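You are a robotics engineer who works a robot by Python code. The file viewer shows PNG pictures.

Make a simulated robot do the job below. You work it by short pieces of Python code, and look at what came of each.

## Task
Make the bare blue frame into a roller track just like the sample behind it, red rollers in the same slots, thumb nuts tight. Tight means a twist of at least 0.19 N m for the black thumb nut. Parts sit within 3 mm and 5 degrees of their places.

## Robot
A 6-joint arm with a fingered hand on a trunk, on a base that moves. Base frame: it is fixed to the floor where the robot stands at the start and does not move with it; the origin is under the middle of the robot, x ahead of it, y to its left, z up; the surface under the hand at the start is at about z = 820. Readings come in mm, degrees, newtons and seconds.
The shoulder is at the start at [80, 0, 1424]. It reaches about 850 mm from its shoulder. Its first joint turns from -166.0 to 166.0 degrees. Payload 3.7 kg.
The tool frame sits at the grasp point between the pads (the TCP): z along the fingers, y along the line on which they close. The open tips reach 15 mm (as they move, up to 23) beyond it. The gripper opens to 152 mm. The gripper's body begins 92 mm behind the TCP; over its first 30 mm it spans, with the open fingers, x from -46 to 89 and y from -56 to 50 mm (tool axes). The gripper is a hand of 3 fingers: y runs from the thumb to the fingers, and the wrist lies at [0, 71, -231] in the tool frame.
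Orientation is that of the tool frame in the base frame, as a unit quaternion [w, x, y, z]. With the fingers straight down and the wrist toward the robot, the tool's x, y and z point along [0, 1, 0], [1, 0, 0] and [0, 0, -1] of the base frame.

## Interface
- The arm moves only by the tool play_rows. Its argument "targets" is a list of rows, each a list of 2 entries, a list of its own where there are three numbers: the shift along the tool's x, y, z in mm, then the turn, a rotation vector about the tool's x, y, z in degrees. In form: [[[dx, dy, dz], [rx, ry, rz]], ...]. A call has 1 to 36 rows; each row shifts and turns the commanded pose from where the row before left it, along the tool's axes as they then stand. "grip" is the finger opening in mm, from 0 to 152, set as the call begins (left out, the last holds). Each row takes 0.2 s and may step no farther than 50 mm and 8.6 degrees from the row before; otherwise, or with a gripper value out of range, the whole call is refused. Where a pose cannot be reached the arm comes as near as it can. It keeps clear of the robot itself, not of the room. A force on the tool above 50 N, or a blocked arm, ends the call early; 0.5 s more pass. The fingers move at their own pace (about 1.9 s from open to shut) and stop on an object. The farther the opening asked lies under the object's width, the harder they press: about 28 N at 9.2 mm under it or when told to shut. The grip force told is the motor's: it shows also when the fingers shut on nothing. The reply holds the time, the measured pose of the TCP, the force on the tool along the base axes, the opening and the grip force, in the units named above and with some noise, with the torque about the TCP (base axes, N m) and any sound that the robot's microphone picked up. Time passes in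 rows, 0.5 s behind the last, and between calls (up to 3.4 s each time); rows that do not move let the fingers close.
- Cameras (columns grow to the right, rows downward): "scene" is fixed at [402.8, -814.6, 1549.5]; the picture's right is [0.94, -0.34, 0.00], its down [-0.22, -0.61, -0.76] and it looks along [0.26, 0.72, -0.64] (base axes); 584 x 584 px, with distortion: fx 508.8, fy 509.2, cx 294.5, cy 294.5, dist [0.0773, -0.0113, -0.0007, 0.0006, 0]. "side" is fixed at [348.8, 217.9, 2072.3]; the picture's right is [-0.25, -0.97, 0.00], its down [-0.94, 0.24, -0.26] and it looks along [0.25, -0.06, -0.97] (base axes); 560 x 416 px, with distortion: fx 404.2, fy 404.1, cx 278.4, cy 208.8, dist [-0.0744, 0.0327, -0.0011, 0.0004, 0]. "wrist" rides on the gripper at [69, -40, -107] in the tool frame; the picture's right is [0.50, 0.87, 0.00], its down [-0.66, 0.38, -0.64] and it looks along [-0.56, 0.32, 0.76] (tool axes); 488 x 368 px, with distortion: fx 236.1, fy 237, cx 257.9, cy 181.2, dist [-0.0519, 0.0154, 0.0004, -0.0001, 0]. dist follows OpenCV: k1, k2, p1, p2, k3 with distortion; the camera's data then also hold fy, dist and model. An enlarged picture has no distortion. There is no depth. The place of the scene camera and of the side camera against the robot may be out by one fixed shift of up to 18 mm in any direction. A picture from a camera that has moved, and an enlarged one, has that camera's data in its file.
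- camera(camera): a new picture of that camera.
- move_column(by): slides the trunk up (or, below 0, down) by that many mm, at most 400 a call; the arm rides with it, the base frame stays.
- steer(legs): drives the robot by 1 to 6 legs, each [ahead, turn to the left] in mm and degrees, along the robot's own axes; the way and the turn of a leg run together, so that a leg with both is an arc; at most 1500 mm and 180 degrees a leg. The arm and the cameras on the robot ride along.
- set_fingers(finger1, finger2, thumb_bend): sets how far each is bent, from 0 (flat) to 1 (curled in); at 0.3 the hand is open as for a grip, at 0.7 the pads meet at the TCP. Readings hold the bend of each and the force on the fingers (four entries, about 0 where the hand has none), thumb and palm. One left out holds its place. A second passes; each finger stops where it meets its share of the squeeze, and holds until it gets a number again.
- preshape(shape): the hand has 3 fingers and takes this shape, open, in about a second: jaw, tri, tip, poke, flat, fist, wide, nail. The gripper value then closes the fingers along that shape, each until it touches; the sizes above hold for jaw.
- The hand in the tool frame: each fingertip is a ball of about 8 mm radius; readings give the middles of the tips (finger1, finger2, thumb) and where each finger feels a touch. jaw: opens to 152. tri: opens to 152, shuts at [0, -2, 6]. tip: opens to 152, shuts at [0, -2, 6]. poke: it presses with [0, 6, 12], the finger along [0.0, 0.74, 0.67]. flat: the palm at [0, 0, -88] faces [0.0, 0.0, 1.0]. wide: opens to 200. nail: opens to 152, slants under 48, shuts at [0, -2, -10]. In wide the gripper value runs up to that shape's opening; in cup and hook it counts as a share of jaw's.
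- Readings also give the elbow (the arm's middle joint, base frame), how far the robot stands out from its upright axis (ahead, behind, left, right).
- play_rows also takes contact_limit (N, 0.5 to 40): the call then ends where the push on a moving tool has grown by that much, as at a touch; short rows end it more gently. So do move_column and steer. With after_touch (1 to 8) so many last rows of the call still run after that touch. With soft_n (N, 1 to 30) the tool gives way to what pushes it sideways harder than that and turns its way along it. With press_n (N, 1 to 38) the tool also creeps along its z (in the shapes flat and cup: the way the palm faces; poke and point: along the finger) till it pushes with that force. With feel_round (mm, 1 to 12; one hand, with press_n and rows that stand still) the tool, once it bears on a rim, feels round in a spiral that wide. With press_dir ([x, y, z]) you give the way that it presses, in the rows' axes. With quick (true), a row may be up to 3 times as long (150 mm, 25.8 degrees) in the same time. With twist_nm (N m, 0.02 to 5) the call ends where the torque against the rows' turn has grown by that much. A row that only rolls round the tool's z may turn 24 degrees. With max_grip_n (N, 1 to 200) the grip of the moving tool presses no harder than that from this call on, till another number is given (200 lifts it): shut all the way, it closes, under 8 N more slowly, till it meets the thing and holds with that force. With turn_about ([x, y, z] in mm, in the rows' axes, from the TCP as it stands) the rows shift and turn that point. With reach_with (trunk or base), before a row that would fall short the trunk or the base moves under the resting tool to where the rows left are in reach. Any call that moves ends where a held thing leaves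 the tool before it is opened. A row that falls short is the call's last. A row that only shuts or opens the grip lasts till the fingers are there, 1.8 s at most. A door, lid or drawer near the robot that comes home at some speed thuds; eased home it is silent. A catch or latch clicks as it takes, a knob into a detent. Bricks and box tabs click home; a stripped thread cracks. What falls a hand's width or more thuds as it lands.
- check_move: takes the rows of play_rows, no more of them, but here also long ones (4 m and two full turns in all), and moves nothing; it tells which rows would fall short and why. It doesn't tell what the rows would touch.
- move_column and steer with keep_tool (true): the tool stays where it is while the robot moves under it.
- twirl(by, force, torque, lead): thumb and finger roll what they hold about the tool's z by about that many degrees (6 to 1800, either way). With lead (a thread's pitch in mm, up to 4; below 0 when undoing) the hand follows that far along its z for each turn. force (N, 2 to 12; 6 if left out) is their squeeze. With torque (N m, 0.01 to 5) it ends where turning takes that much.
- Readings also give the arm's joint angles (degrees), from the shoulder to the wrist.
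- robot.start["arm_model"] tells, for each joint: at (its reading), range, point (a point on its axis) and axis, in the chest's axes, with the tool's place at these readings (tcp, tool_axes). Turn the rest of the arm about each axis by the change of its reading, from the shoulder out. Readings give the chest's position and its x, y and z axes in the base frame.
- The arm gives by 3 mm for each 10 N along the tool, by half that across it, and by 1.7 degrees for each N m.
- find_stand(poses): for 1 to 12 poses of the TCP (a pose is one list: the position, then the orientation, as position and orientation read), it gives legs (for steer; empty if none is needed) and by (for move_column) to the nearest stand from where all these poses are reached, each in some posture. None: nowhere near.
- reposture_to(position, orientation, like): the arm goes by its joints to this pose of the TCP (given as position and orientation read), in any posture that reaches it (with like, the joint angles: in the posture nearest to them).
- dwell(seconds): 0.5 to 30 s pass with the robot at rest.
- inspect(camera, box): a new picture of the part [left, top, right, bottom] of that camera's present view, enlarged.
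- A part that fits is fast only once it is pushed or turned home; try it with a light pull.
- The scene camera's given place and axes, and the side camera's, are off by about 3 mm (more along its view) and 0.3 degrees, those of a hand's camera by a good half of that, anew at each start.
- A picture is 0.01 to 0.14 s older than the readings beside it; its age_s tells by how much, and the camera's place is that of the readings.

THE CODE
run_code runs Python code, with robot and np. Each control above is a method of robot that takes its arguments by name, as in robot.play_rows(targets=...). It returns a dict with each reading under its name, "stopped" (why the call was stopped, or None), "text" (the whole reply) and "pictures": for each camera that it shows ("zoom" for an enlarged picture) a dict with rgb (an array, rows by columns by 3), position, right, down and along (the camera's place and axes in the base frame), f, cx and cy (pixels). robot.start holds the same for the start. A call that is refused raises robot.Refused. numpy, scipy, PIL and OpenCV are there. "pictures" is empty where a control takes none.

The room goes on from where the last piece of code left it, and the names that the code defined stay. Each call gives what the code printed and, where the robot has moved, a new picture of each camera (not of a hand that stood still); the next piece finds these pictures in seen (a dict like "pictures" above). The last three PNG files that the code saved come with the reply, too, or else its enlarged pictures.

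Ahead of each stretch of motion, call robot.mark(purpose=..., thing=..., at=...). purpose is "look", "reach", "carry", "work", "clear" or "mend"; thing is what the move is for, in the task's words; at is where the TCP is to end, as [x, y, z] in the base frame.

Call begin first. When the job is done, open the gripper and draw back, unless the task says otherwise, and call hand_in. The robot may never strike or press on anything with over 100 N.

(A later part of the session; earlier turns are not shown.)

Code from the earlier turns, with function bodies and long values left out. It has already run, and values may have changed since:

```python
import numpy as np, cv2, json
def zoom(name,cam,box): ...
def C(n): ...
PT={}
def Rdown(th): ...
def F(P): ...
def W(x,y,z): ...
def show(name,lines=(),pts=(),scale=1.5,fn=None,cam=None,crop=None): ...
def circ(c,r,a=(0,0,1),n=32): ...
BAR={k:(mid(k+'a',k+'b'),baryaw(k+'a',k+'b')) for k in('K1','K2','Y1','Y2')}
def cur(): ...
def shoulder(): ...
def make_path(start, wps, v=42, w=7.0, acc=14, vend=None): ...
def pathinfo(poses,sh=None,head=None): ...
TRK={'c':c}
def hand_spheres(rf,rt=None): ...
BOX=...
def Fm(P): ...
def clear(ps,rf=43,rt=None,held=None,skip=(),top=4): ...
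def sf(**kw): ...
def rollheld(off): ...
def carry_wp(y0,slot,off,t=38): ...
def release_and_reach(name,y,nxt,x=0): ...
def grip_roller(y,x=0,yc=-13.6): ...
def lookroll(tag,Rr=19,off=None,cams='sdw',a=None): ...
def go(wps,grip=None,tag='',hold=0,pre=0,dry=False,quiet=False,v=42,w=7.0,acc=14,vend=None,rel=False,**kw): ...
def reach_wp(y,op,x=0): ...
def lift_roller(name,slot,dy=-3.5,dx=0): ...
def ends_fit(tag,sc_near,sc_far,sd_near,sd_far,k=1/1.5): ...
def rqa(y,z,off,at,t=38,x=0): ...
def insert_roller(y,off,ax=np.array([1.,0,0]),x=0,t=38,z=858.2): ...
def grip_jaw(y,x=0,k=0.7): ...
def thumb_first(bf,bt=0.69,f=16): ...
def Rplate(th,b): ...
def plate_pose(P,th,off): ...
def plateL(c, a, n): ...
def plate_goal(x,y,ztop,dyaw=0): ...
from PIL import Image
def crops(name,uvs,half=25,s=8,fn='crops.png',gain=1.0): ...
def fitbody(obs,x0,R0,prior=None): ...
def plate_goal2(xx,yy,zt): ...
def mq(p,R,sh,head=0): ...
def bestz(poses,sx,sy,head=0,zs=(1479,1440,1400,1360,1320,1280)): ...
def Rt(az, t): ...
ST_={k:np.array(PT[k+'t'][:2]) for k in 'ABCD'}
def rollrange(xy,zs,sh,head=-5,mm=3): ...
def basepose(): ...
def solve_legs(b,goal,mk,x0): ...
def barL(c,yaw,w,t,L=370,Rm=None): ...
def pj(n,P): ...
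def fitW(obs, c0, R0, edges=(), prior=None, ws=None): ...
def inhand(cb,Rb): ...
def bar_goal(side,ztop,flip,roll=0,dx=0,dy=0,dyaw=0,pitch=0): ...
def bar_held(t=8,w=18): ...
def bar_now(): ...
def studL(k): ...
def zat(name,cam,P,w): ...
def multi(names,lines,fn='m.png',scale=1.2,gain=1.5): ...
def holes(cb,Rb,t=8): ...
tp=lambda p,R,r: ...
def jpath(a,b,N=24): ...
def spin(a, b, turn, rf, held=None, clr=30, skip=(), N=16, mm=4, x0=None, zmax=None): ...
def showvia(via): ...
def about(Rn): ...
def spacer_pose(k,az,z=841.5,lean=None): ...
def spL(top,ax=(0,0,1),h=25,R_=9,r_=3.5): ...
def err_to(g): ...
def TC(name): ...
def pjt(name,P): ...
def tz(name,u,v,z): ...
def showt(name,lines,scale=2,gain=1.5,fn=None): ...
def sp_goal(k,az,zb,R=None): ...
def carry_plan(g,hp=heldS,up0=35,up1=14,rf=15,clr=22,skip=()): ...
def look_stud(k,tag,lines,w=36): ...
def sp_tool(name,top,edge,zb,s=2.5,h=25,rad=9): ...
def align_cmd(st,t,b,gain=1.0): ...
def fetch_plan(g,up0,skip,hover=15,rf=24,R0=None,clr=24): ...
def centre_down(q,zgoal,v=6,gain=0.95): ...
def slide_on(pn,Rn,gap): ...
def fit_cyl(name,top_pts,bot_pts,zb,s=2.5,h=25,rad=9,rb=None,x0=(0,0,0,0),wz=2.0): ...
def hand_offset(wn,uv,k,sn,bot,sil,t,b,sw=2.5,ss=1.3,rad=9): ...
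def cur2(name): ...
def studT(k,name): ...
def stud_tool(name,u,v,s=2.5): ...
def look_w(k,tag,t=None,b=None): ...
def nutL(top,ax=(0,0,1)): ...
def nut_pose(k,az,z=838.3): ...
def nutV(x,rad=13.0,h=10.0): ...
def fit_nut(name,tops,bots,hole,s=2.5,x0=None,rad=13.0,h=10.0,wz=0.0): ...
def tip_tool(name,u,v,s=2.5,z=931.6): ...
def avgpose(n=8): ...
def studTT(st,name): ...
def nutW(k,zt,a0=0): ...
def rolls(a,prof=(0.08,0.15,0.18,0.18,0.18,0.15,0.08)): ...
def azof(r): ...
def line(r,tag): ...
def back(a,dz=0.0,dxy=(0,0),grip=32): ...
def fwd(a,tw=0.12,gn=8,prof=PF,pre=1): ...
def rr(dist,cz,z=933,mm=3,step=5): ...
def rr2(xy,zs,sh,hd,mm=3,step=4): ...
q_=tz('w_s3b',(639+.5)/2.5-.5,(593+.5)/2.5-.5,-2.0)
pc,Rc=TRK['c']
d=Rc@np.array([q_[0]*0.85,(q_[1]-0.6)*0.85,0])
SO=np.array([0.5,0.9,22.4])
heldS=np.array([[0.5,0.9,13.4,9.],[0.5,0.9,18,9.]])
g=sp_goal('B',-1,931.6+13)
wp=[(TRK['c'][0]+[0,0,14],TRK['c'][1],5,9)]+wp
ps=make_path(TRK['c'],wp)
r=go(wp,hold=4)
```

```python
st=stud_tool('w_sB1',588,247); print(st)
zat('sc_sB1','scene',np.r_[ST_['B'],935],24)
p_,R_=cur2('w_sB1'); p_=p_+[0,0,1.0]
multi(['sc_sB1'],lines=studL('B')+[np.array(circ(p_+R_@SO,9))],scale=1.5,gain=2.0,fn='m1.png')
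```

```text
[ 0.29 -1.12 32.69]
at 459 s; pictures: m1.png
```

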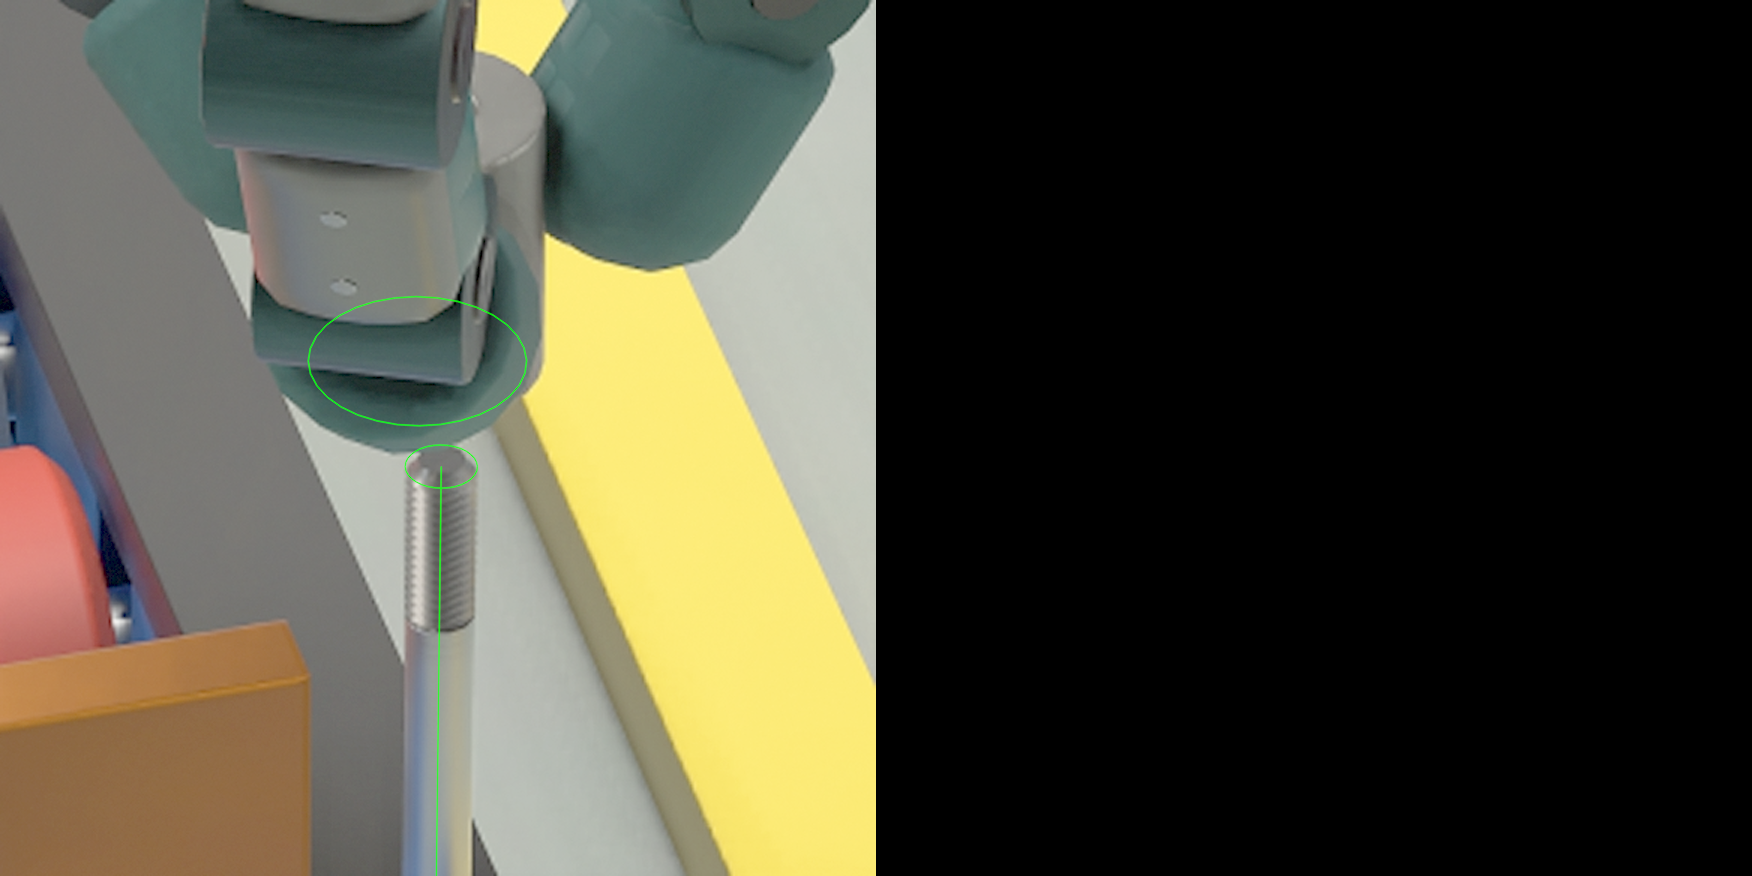

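```python
t_=np.array([0.45,1.1,-2.6]); b_=np.array([0.55,0.9,22.4]); st=np.array([-0.6,-0.6,34.3])
pn,Rn,gap=align_cmd(st,t_,b_,gain=0.9); print(pn-TRK['c'][0],gap)
r=go([(pn+[0,0,-3],Rn,1,3),(pn+[0,0,-gap+3],Rn,1,4),(pn+[0,0,-gap-3],Rn,1,2.0),(pn+[0,0,-gap-12],Rn,0,4)],v=6,acc=4,contact_limit=2.5); print(r.get('touch'))
zoom('w_sB2','wrist',[216,102,300,186]); print(cur2('w_sB2')[0]); showt('w_sB2',spL(SO-[0,0,25],(0,0,-1)),scale=2.5,gain=1.3)
zat('sc_sB2','scene',np.r_[ST_['B'],920],24); multi(['sc_sB2'],lines=studL('B'),scale=1.5,gain=2.0,fn='m1.png')
```

```text
[ 1.54  0.92 -0.01] 11.899999999999999
t 461.0 stop None | p [690.3 -53.3 945.3] F() [ 103.69 -164.3   945.3 ] thumb az -0.97 z [-0.0085, 0.0001, -1.0] | force [0.2, 0.0, -0.4] M [0.01, 0.0, -0.01] | w 14.3 gf 6.1 [5.7, 4.8, 0.0, 0.0, 4.6, 0.0] tips [[13.0, 8.1, 6.4], [-12.6, 7.9, 6.8], [0.1, -14.1, 5.7]] q [-28.6, -15.7, 0.0, 121.6, -14.7, -69.1, -157.2] chest [352.1, -115.1, 1475.4]
   n 9 stop None err [ 0.27 -0.73  2.21] rot err [-0.23  0.03  0.03] | vs cmd [ 0.27 -0.73  2.21]
[[7.3, 3.8, 6.2], [-7.2, 5.8, 5.7], [0.9, -7.8, 5.4]]
[687.52 -51.04 942.79]
at 461 s; pictures: scene, wrist, side, ot_w_sB2.png, m1.png
```

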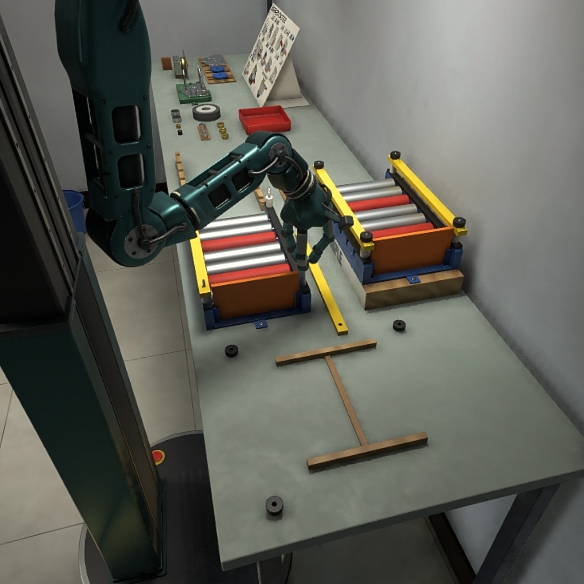

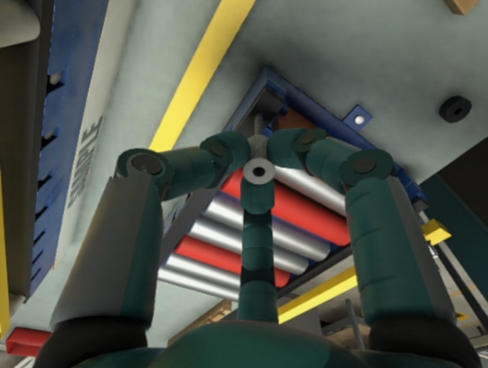

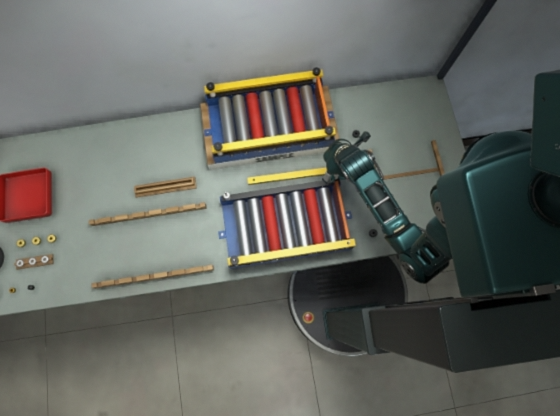

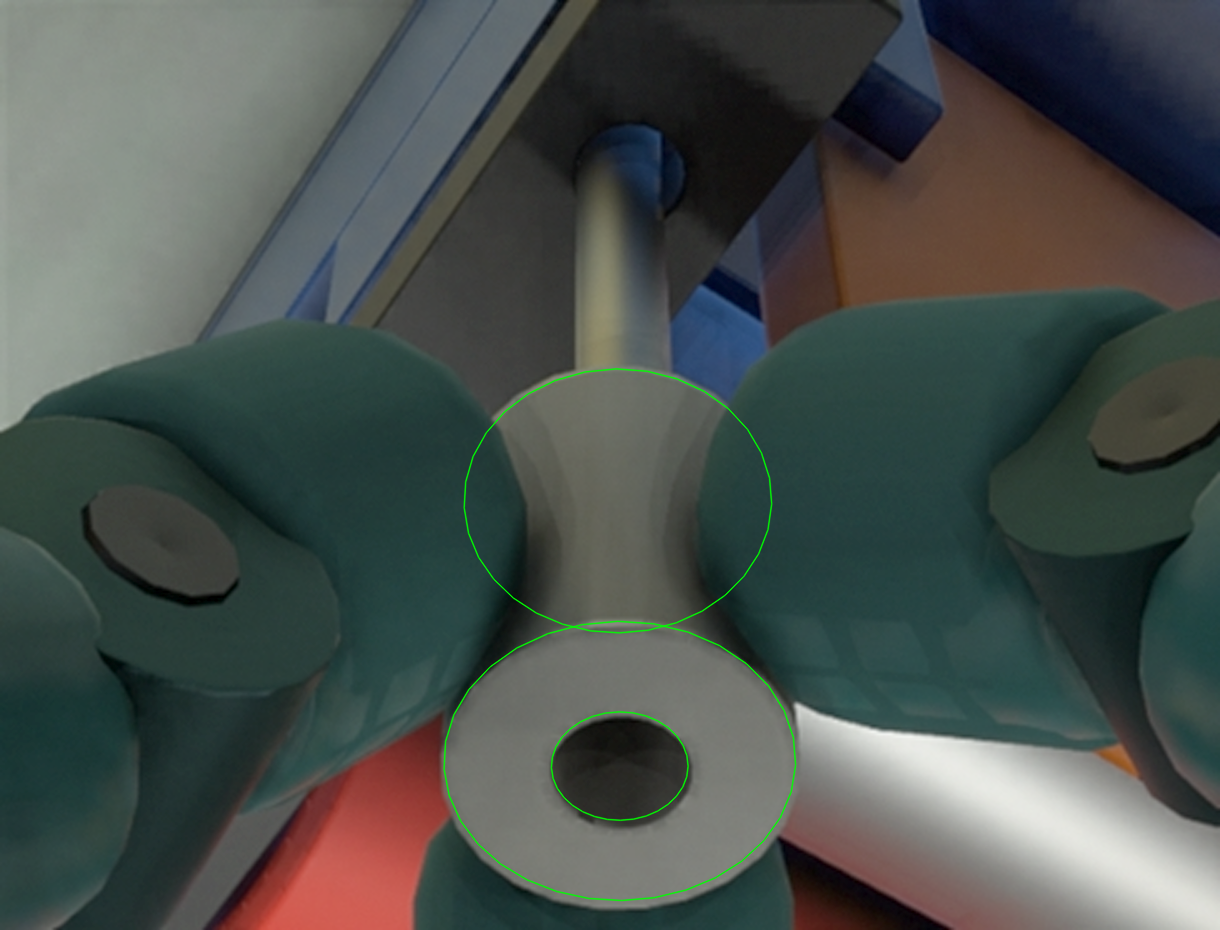

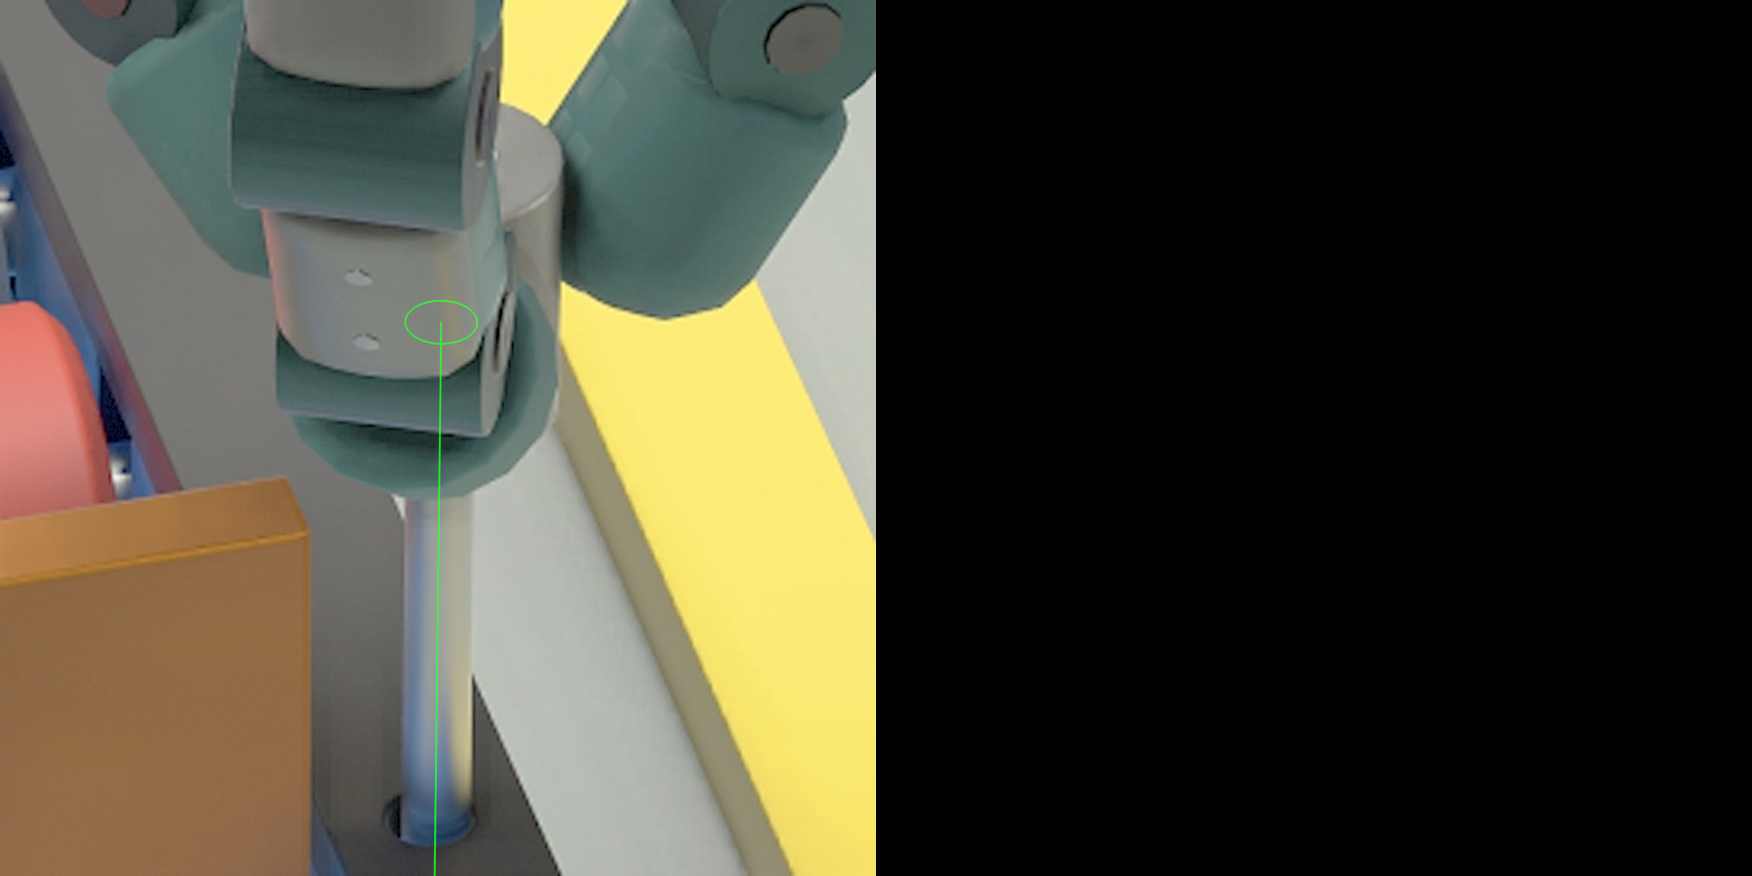

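```python
pc,Rc=TRK['c']; d=np.array([-0.5,0.15,0])
r=go([(pc+d+[0,0,-8],Rc,1,3.5),(pc+d+[0,0,-37],Rc,1,6),(pc+d+[0,0,-43.5],Rc,0,2.5)],v=6,acc=4,contact_limit=2.5); print(r.get('touch'))
zoom('w_sB3','wrist',[216,102,300,186]); print(cur2('w_sB3')[0]); showt('w_sB3',spL(SO-[0,0,25],(0,0,-1)),scale=2.5,gain=1.3)
zat('sc_sB3','scene',np.r_[ST_['B'],905],28); multi(['sc_sB3'],lines=studL('B')+[np.array(circ(np.r_[ST_['B'],z],9)) for z in (879.3,904.3)],scale=1.5,gain=2.0,fn='m1.png')
```

```text
t 463.7 stop None | p [688.  -53.6 901.1] F() [ 101.42 -164.81  901.1 ] thumb az -0.97 z [-0.0085, 0.0001, -1.0] | force [1.1, -0.8, 2.1] M [-0.02, -0.01, 0.01] | w 13.7 gf 4.8 [4.2, 3.8, 0.1, 0.0, 3.6, 0.0] tips [[13.5, 8.6, 6.4], [-12.6, 7.9, 6.8], [0.1, -14.1, 5.7]] q [-28.9, -16.4, 0.0, 112.6, -16.1, -59.7, -154.1] chest [351.8, -115.1, 1475.5]
   n 11 stop None err [-1.53 -1.18  1.51] rot err [-0.23  0.03  0.03] | vs cmd [-1.53 -1.18  1.51]
[[8.2, 4.3, 6.4], [-6.8, 6.6, 6.4], [1.0, -8.0, 6.1]]
[686.64 -52.17 898.79]
at 464 s; pictures: scene, wrist, side, ot_w_sB3.png, m1.png
```

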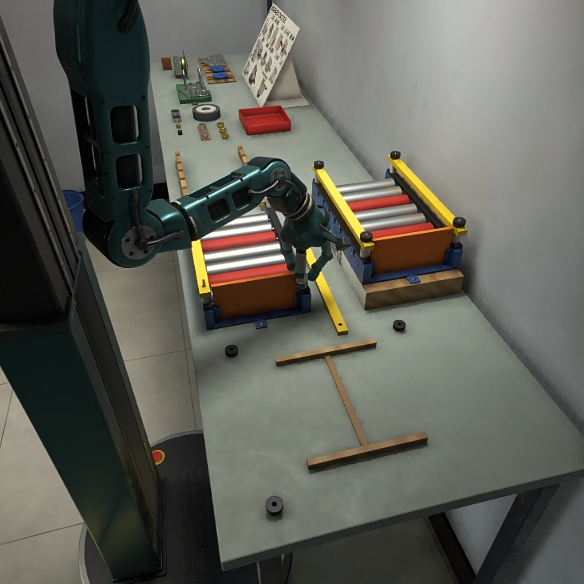

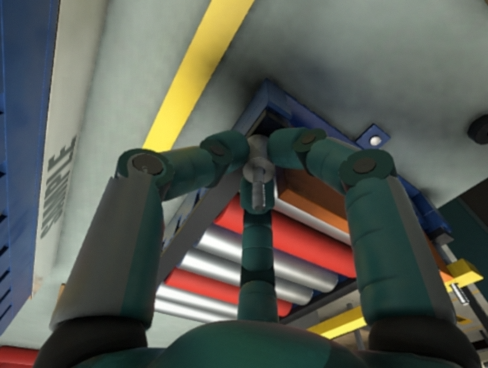

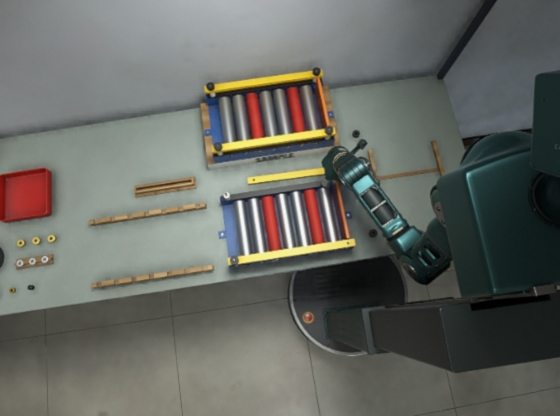

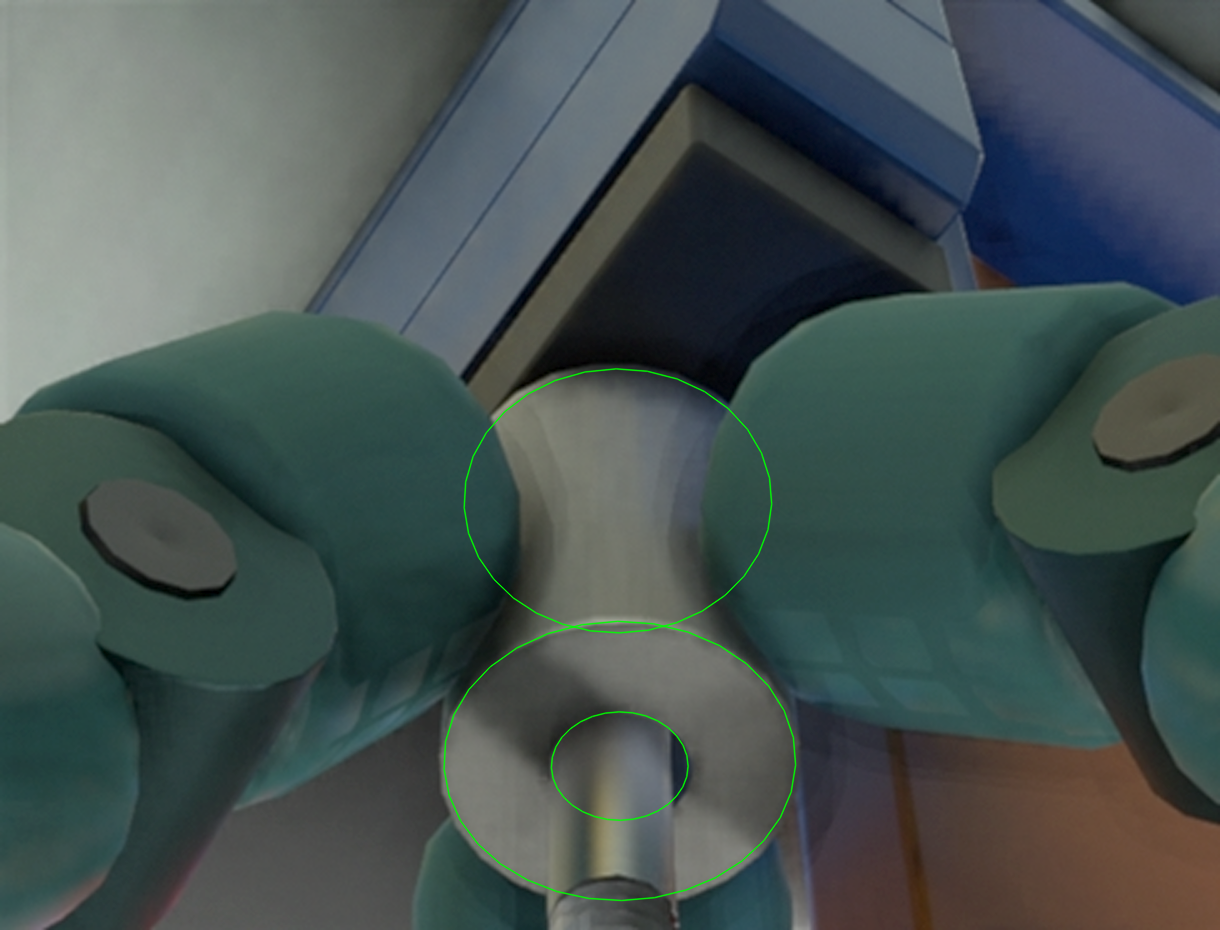

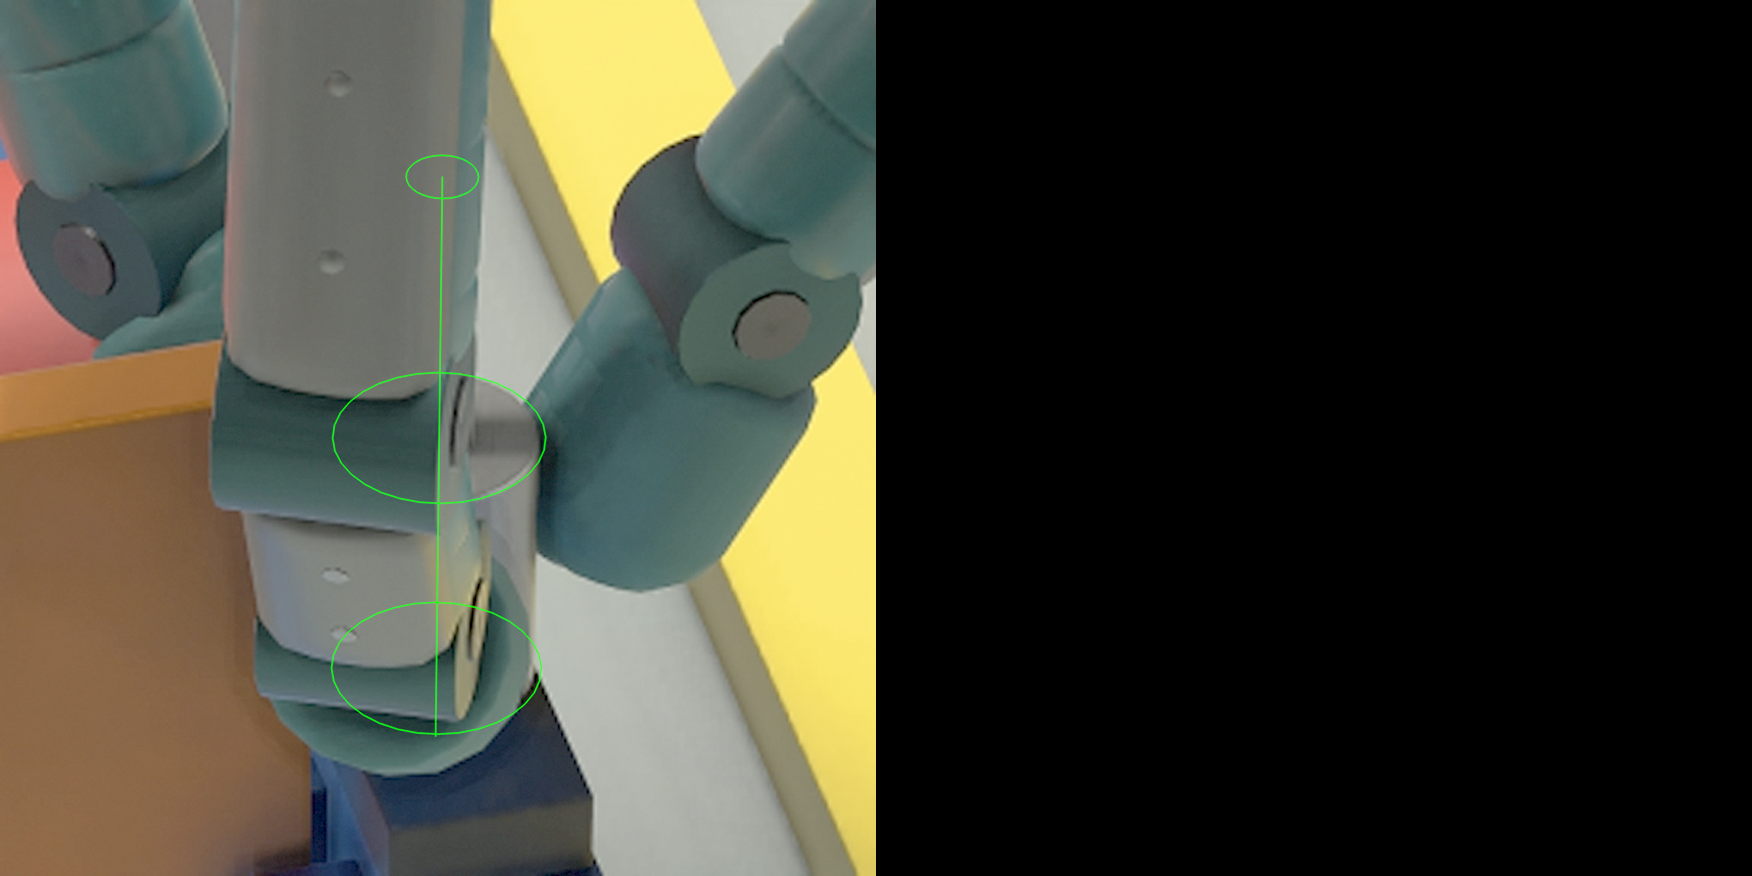

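```python
fB=F(np.r_[ST_['B'],0]); BOX['spB']=([fB[0]-9,fB[1]-9,870],[fB[0]+9,fB[1]+9,904.5])
for k in ('sample','sampleTop','wallF','barF','Y1','N3'): print(k,np.round(BOX[k],1).tolist())
print(np.round(hand_spheres(30),1))
c,yw=BAR['Y1']; sh,hd=shoulder(); print(F(c))
for t in (0,-4,-8,-12,-16,-20):
    Rg=Rt(yw,t); pg=c+7*Rg[:,1]; pg[2]=836.8
    print(t,np.round(Rg[:,2],2),mq(pg,Rg,sh,hd)[0].round(1),clear([(pg,Rg)],rf=29,skip=('Y1','table'),top=4))
```

```text
sample [[210, -215, 820], [450, 225, 940]]
sampleTop [[215, -200, 820], [445, 200, 985]]
wallF [[92.0, -190.0, 820.0], [110.0, 190.0, 871.5]]
barF [[92.0, -185.0, 860.0], [110.0, 185.0, 879.5]]
Y1 [[142.7, -273.1, 820.0], [170.7, 96.9, 833.7]]
N3 [[255.6, -296.0, 820.0], [281.6, -270.0, 834.5]]
[[  36.1   20.9  -77.2   12. ]
 [  41.9   24.2  -66.5   12. ]
 [  47.7   27.6  -55.8   12. ]
 [  53.5   30.9  -45.    12. ]
 [  50.    28.9  -36.8   10.5]
 [  46.4   26.8  -28.5   10.5]
 [  42.9   24.8  -20.2   10.5]
 [  39.3   22.7  -12.    10.5]
 [  36.    20.8   -7.5   10. ]
 [  32.7   18.9   -3.    10. ]
 [  29.3   16.9    1.5    9. ]
 [  26.    15.     6.     8.5]
 [ -36.1   20.9  -77.2   12. ]
 [ -41.9   24.2  -66.5   12. ]
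 [ -47.7   27.6  -55.8   12. ]
 [ -53.5   30.9  -45.    12. ]
 [ -50.    28.9  -36.8   10.5]
 [ -46.4   26.8  -28.5   10.5]
 [ -42.9   24.8  -20.2   10.5]
 [ -39.3   22.7  -12.    10.5]
 [ -36.    20.8   -7.5   10. ]
 [ -32.7   18.9   -3.    10. ]
 [ -29.3   16.9    1.5    9. ]
 [ -26.    15.     6.     8.5]
 [  -0.   -41.7  -77.2   12. ]
 [  -0.   -48.4  -66.5   12. ]
 [  -0.   -55.1  -55.8   12. ]
 [  -0.   -61.8  -45.    12. ]
 [  -0.   -57.7  -36.8   10.5]
 [  -0.   -53.6  -28.5   10.5]
 [  -0.   -49.5  -20.2   10.5]
 [  -0.   -45.4  -12.    10.5]
 [  -0.   -41.6   -7.5   10. ]
 [  -0.   -37.7   -3.    10. ]
 [  -0.   -33.9    1.5    9. ]
 [  -0.   -30.     6.     8.5]
 [   0.     0.  -125.    52. ]
 [  76.   -44.  -116.    20. ]
 [  50.   -28.  -125.    12. ]
 [   0.    35.  -185.    42. ]
 [   0.    71.  -231.    55. ]]
[156.7  -88.11 833.72]
0 [ 0.  0. -1.] 18.7 [('sample', (-12.0, 0, 27)), ('sampleTop', (-8.0, 0, 27)), ('barF', (-3.7, 0, 3)), ('wallF', (-0.2, 0, 4))]
-4 [ 0.07 -0.01 -1.  ] 18.6 [('sample', (-9.7, 0, 27)), ('barF', (-7.0, 0, 3)), ('sampleTop', (-4.7, 0, 27)), ('wallF', (-2.8, 0, 4))]
-8 [ 0.14 -0.02 -0.99] 18.5 [('barF', (-9.9, 0, 3)), ('wallF', (-6.2, 0, 3)), ('sample', (-6.2, 0, 27)), ('sampleTop', (-1.2, 0, 27))]
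-12 [ 0.21 -0.02 -0.98] 18.5 [('barF', (-12.0, 0, 3)), ('wallF', (-9.3, 0, 3)), ('sample', (-2.5, 0, 27)), ('sampleTop', (2.5, 0, 27))]
-16 [ 0.27 -0.03 -0.96] 18.5 [('wallF', (-12.0, 0, 3)), ('barF', (-12.0, 0, 3)), ('sample', (1.5, 0, 27)), ('rollers', (3.1, 0, 3))]
-20 [ 0.34 -0.04 -0.94] 18.5 [('wallF', (-12.0, 0, 3)), ('barF', (-12.0, 0, 3)), ('rollers', (0.8, 0, 2)), ('spB', (4.1, 0, 3))]
at 464 s; pictures: none, as the robot has not moved
```

```python
for k in ('SmA','SmB','Smscr','Y1a','Y1b'): print(k,np.round(F(PT[k]),1))
def boxL(lo,hi):
    x0,y0,z0=lo; x1,y1,z1=hi; out=[]
    for z in (z0,z1): out.append(np.array([W(x0,y0,z),W(x1,y0,z),W(x1,y1,z),W(x0,y1,z),W(x0,y0,z)]))
    for x in (x0,x1):
        for y in (y0,y1): out.append(np.array([W(x,y,z0),W(x,y,z1)]))
    return out
zoom('sc_g1','scene',[270,140,430,340]); zoom('sd_g1','side',[190,100,380,240])
show('sc_g1',lines=boxL(*BOX['sample']),scale=2); show('sd_g1',lines=boxL(*BOX['sample']),scale=2)
```

```text
SmA [ 228.9 -165.2  982. ]
SmB [ 430.9 -165.3  981.6]
Smscr [ 330.1 -202.3  877.6]
Y1a [160.3  77.1 833.4]
Y1b [ 153.5 -253.   833.5]
at 464 s; pictures: ov_sc_g1.png, ov_sd_g1.png
```

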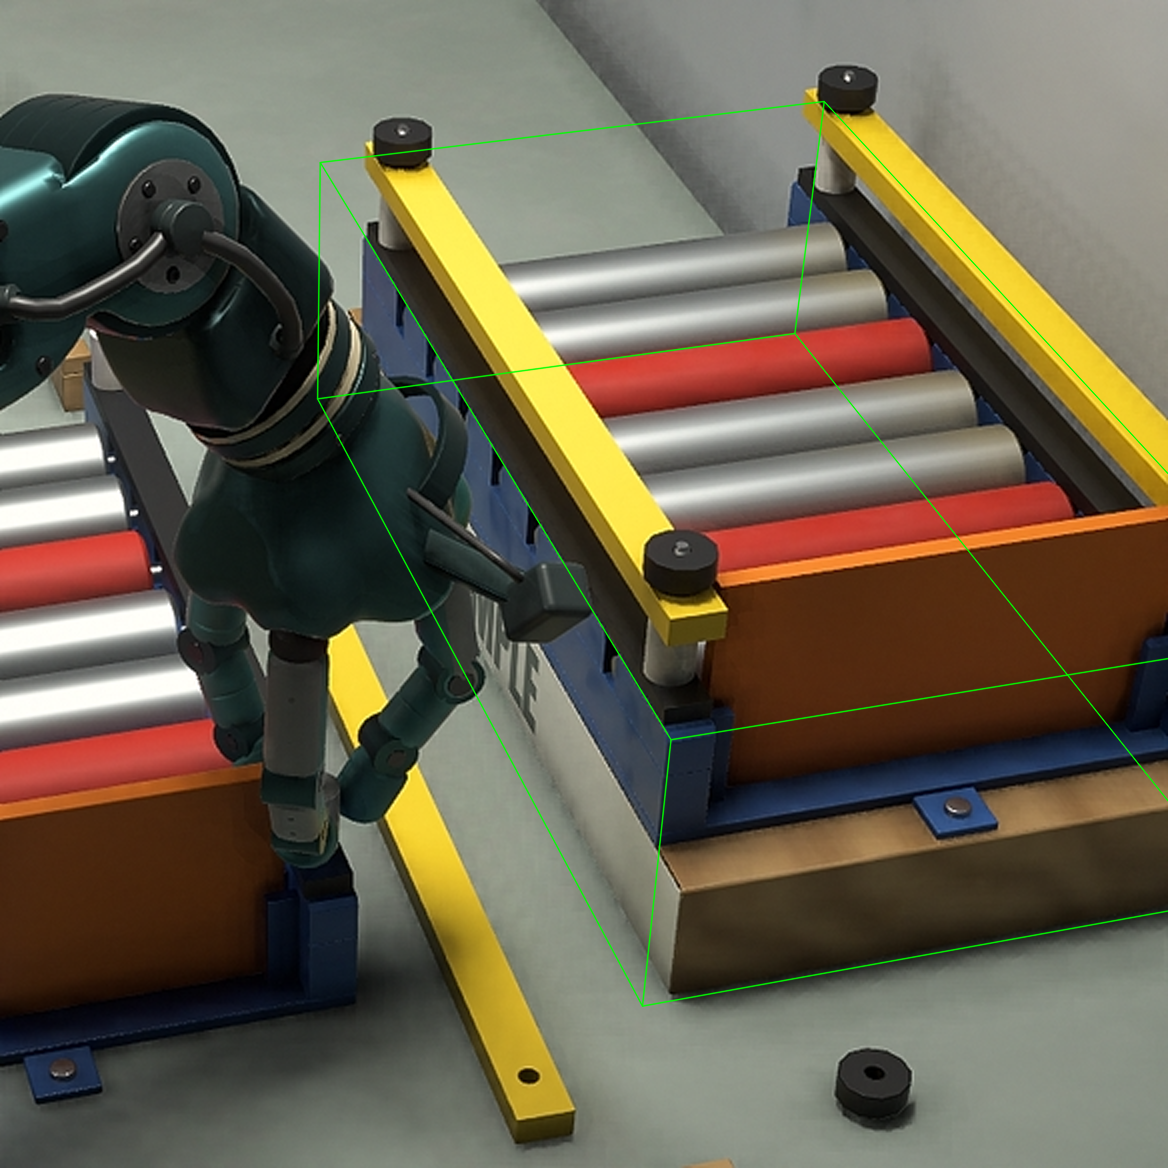

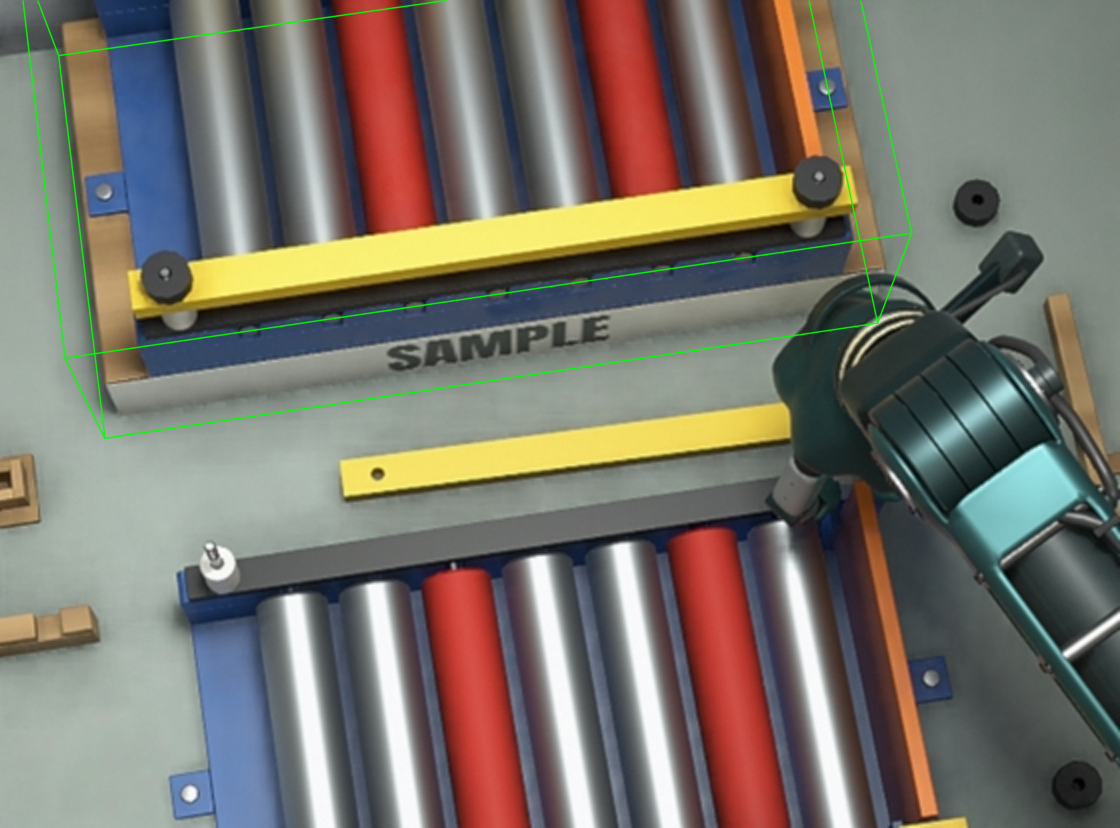

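```python
p,R=cur(); p=np.r_[ST_['B'],879.3]-R@SO
def sphL(S,p,R,name):
    c_=C(name); out=[]
    for s in S:
        P=p+R@s[:3]; d=P-np.array(c_['position']); out.append(np.array(circ(P,s[3],d/np.linalg.norm(d))))
    return out
zoom('sc_h1','scene',[272,212,362,302]); multi(['sc_h1'],sphL(hand_spheres(14.5),p,R,'sc_h1'),scale=2,gain=2.0,fn='m1.png'); multi(['sc_h1'],[],scale=2,gain=2.0,fn='m2.png')
for f_ in ('m1.png','m2.png'):
    im=Image.open(f_); im.crop((0,0,im.width//2,im.height)).save(f_)
```

```text
at 464 s; pictures: m1.png, m2.png
```

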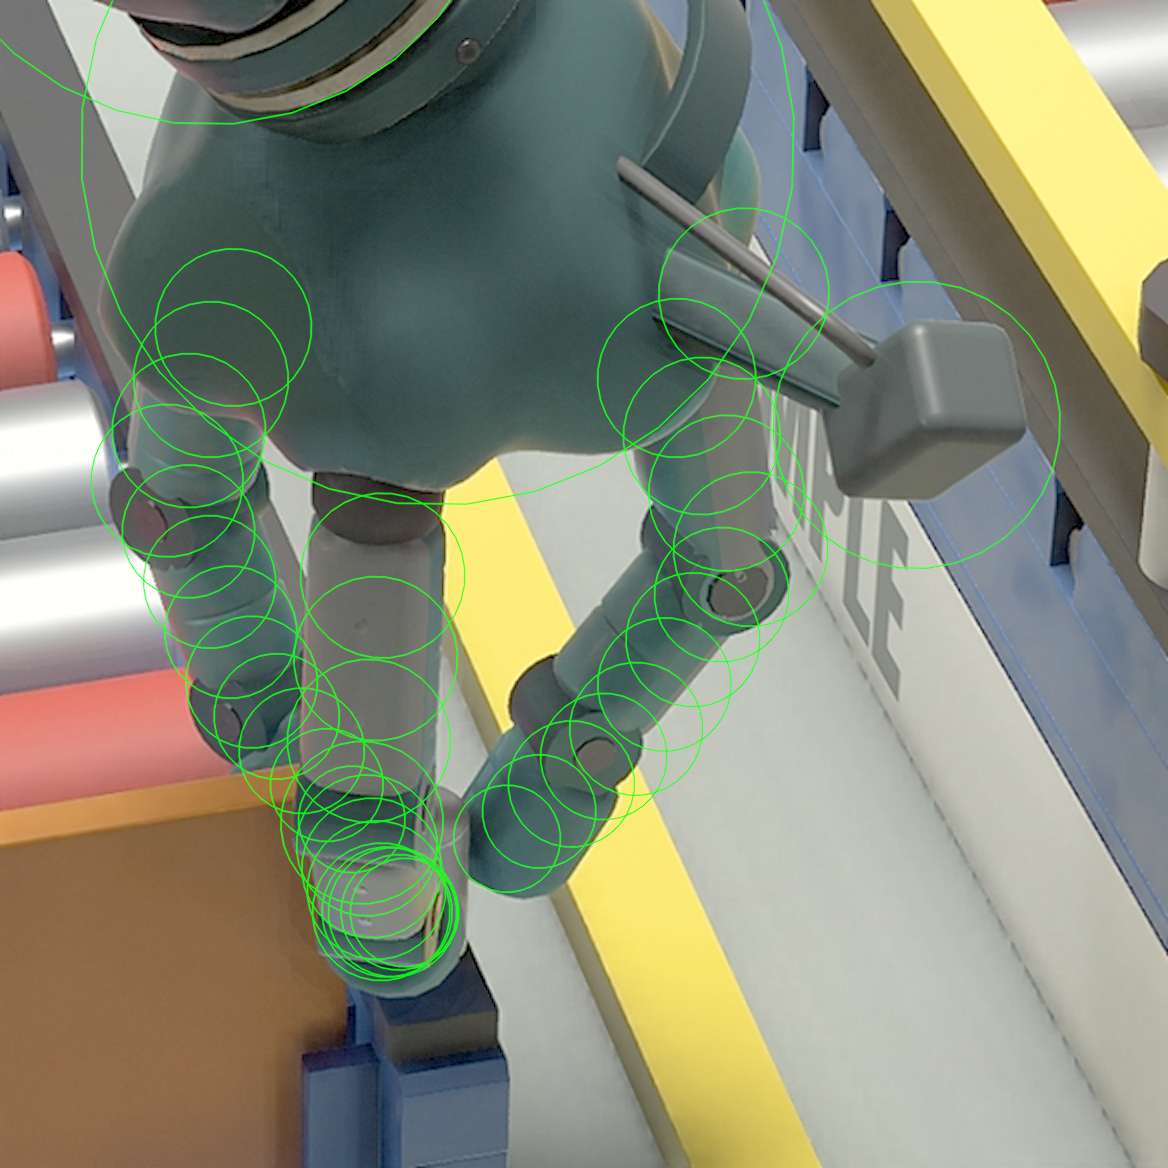

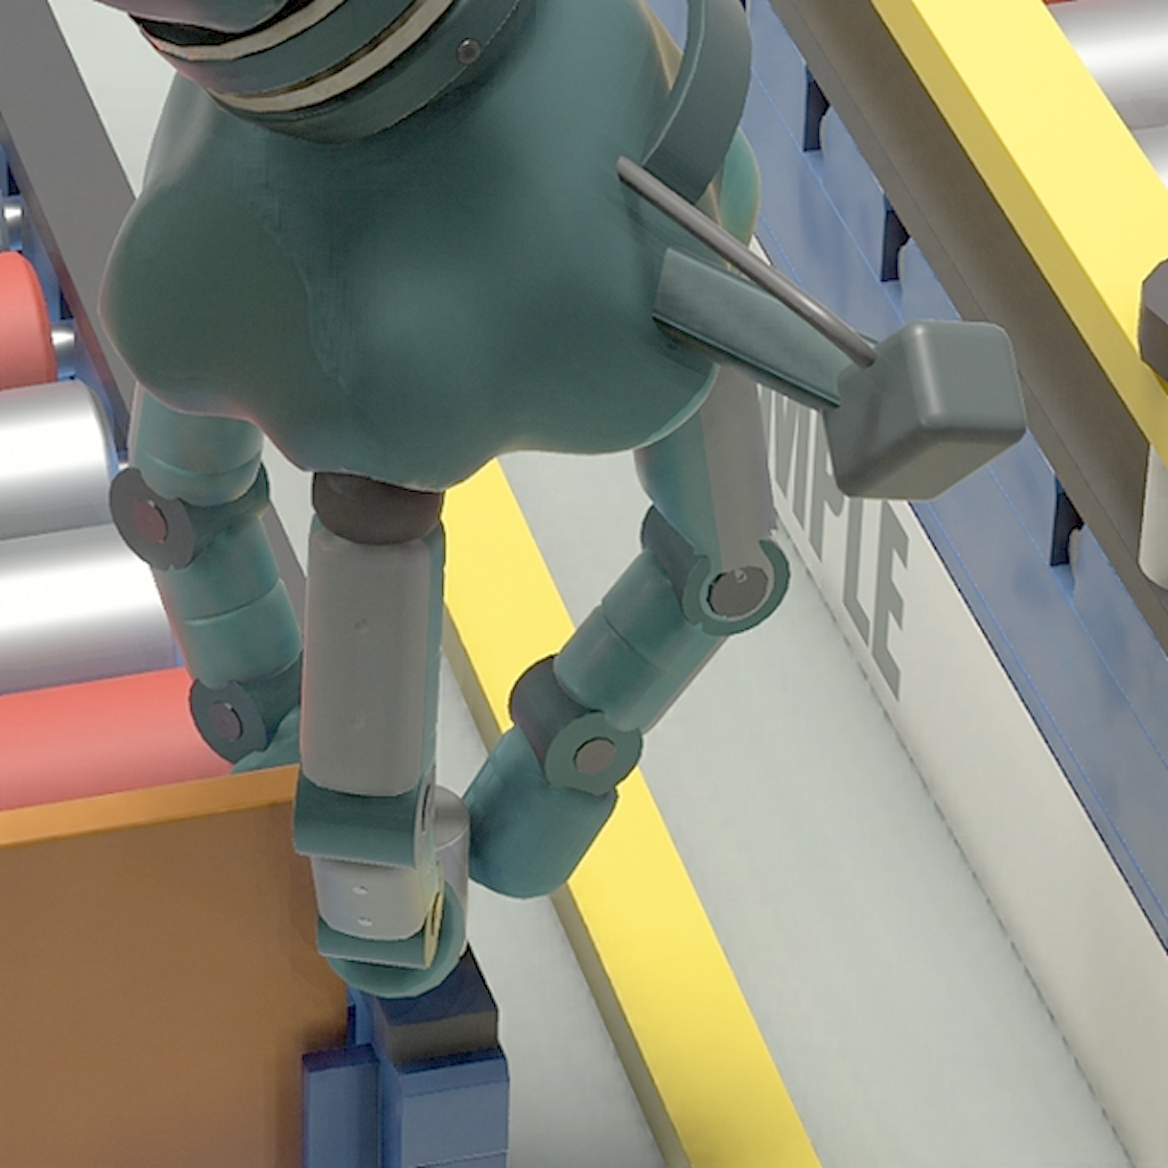

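```python
def ray(name,u,v,s):
    c_=C(name); u=(u+.5)/s-.5; v=(v+.5)/s-.5
    d=np.array(c_['along'])+(u-c_['cx'])/c_['f']*np.array(c_['right'])+(v-c_['cy'])/c_['f']*np.array(c_['down']); return np.array(c_['position']),d/np.linalg.norm(d)
def joint(name,u,v,s,p,R,ang,side,hw=9):
    o,d=ray(name,u,v,s); o=R.T@(o-p); d=R.T@d
    e=np.array([np.cos(np.radians(ang)),np.sin(np.radians(ang)),0]); n=np.array([-e[1],e[0],0])*side
    t=(hw-o@n)/(d@n); P=o+t*d; return np.round([P@e,P[2]],1)
p,R=cur(); p=np.r_[ST_['B'],879.3]-R@SO+[-0.4,0,0]
print('thumb knuckle',joint('sc_h1',737,593,2,p,R,270,1),'distal',joint('sc_h1',595,757,2,p,R,270,1))
print('f2 knuckle',joint('sc_h1',149,521,2,p,R,150,-1),'distal',joint('sc_h1',225,721,2,p,R,150,-1))
# r=26 picture at nut D
R9=Rdown(203.1); p9=np.r_[ST_['D'],933.3]-R9@np.array([-2.5,-1.1,2.2])
print('r26 thumb distal',joint('sc_nD9',117,344,1.5,p9,R9,270,-1),'f2 distal',joint('sc_nD9',758,327,1.5,p9,R9,150,1),'f2 knuckle',joint('sc_nD9',830,41,1.5,p9,R9,150,1))
o,d=ray('sc_h1',737,593,2); print('px/mm',C('sc_h1')['f']*2/np.linalg.norm(p+[50,0,45]-o))
# walls
def onzF(name,u,v,s,z):
    o,d=ray(name,u,v,s); return np.round(F(o+d*(z-o[2])/d[2]),1)
print('my wall top corner',onzF('sc_h1',508,1064,2,871.5),onzF('sc_h1',401,1080,2,871.5),'bar',onzF('sc_h1',497,1004,2,879.3))
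print('sample wall top corner',onzF('sc_g1',666,731,2,921.5),'block corner',onzF('sc_g1',680,888,2,871.5),onzF('sc_g1',671,992,2,821.5),'rail',onzF('sc_g1',669,621,2,966.3))
```

```text
thumb knuckle [ 48.3 -40.5] distal [ 25.8 -14.1]
f2 knuckle [ 48.8 -40.7] distal [32.9 -9.5]
r26 thumb distal [ 37.8 -16.1] f2 distal [ 43.  -11.6] f2 knuckle [ 54.9 -44.3]
px/mm 6.405181157709871
my wall top corner [ 109.7 -189.8  871.5] [  92.3 -189.3  871.5] bar [ 109.4 -184.1  879.3]
sample wall top corner [ 220.4 -187.4  921.5] block corner [ 220.4 -213.2  871.5] [ 222.  -212.3  821.5] rail [ 218.4 -184.9  966.3]
at 464 s; pictures: none, as the robot has not moved
```

```python
BOX['sample']=([220,-215,820],[442,225,930]); BOX['sampleTop']=([218.4,-186,820],[442,186,966.5])
for i,(x_,y_) in enumerate([(229,-165),(229,165)]): BOX[f'smN{i}']=([x_-13,y_-13,960],[x_+13,y_+13,982])
def finger_pts(r):
    k1=np.array([np.interp(r,[8,14.5,26,43,84],[45,48.6,55,62,72]),np.interp(r,[8,14.5,26,43,84],[-39,-40.6,-44.3,-48,-50])])
    k2=np.array([np.interp(r,[8,14.5,26,43,84],[27,32,42,56,84]),np.interp(r,[8,17,43,84],[-10,-11,-13,-18])])
    P=[np.array([35,-88.]),k1,k2,np.array([r,6.])]; out=[]
    for (a,b),rad in zip(zip(P[:-1],P[1:]),(11,10.5,10)):
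        for f in np.linspace(0,1,5)[1:]: out.append((*(a+(b-a)*f),rad))
    out[-1]=(r,6,8.5); out[-2]=(*out[-2][:2],9); return out
c,yw=BAR['Y1']; Rg=Rdown(-5.8); pg=c+3.0*Rg[:,1]; pg[2]=837.3; print(F(pg))
pc,Rc=TRK['c']
wp=[(pc+[0,0,58],Rc,10),(W(130,-118,957),Rg,20),(W(149.5,-88,925),Rg,20),(W(151.5,-88,868),Rg)]
ps=make_path(TRK['c'],wp,v=30,acc=9); print(pathinfo(ps)); print(clear(ps,rf=31,rt=23,skip=('Y1','spB'),top=6)); print(clear([(pg,Rg)],rf=31,rt=23,skip=('Y1','table'),top=4))
for p_,R_ in ps: print(np.round(F(p_),1),clear([(p_,R_)],rf=31,rt=23,skip=('Y1','spB'),top=1))
```

```text
[153.7  -88.08 837.3 ]
n=10 margin 7.3 at row 0 q=[ -29.  -16.    0.  114.  -16.  -61. -155.] maxstep 7
[('smN0', (1.3, 9, 37)), ('sampleTop', (2.6, 9, 27)), ('sample', (4.2, 9, 27)), ('barF', (7.6, 9, 7)), ('wallF', (9.5, 9, 7)), ('plate', (9.9, 1, 11))]
[('smN0', (0.2, 0, 37)), ('sampleTop', (0.4, 0, 27)), ('sample', (2.0, 0, 27)), ('barF', (4.0, 0, 3))]
[ 102.8 -163.5  907.2] [('plate', (9.9, 0, 11))]
[ 102.8 -163.5  923.2] [('plate', (9.9, 0, 11))]
[ 102.8 -163.5  947.4] [('studB', (15.1, 0, 35))]
[ 114.4 -144.2  957.3] [('studB', (11.2, 0, 11))]
[ 129.1 -119.8  954. ] [('studB', (15.6, 0, 11))]
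[ 141.7 -100.   937.7] [('sampleTop', (16.5, 0, 27))]
[149.6 -88.6 913.2] [('sampleTop', (4.5, 0, 27))]
[150.7 -88.  889.8] [('sampleTop', (3.3, 0, 27))]
[151.3 -88.  874.8] [('sampleTop', (2.8, 0, 27))]
[151.5 -88.  868. ] [('smN0', (1.3, 0, 37))]
at 464 s; pictures: none, as the robot has not moved
```

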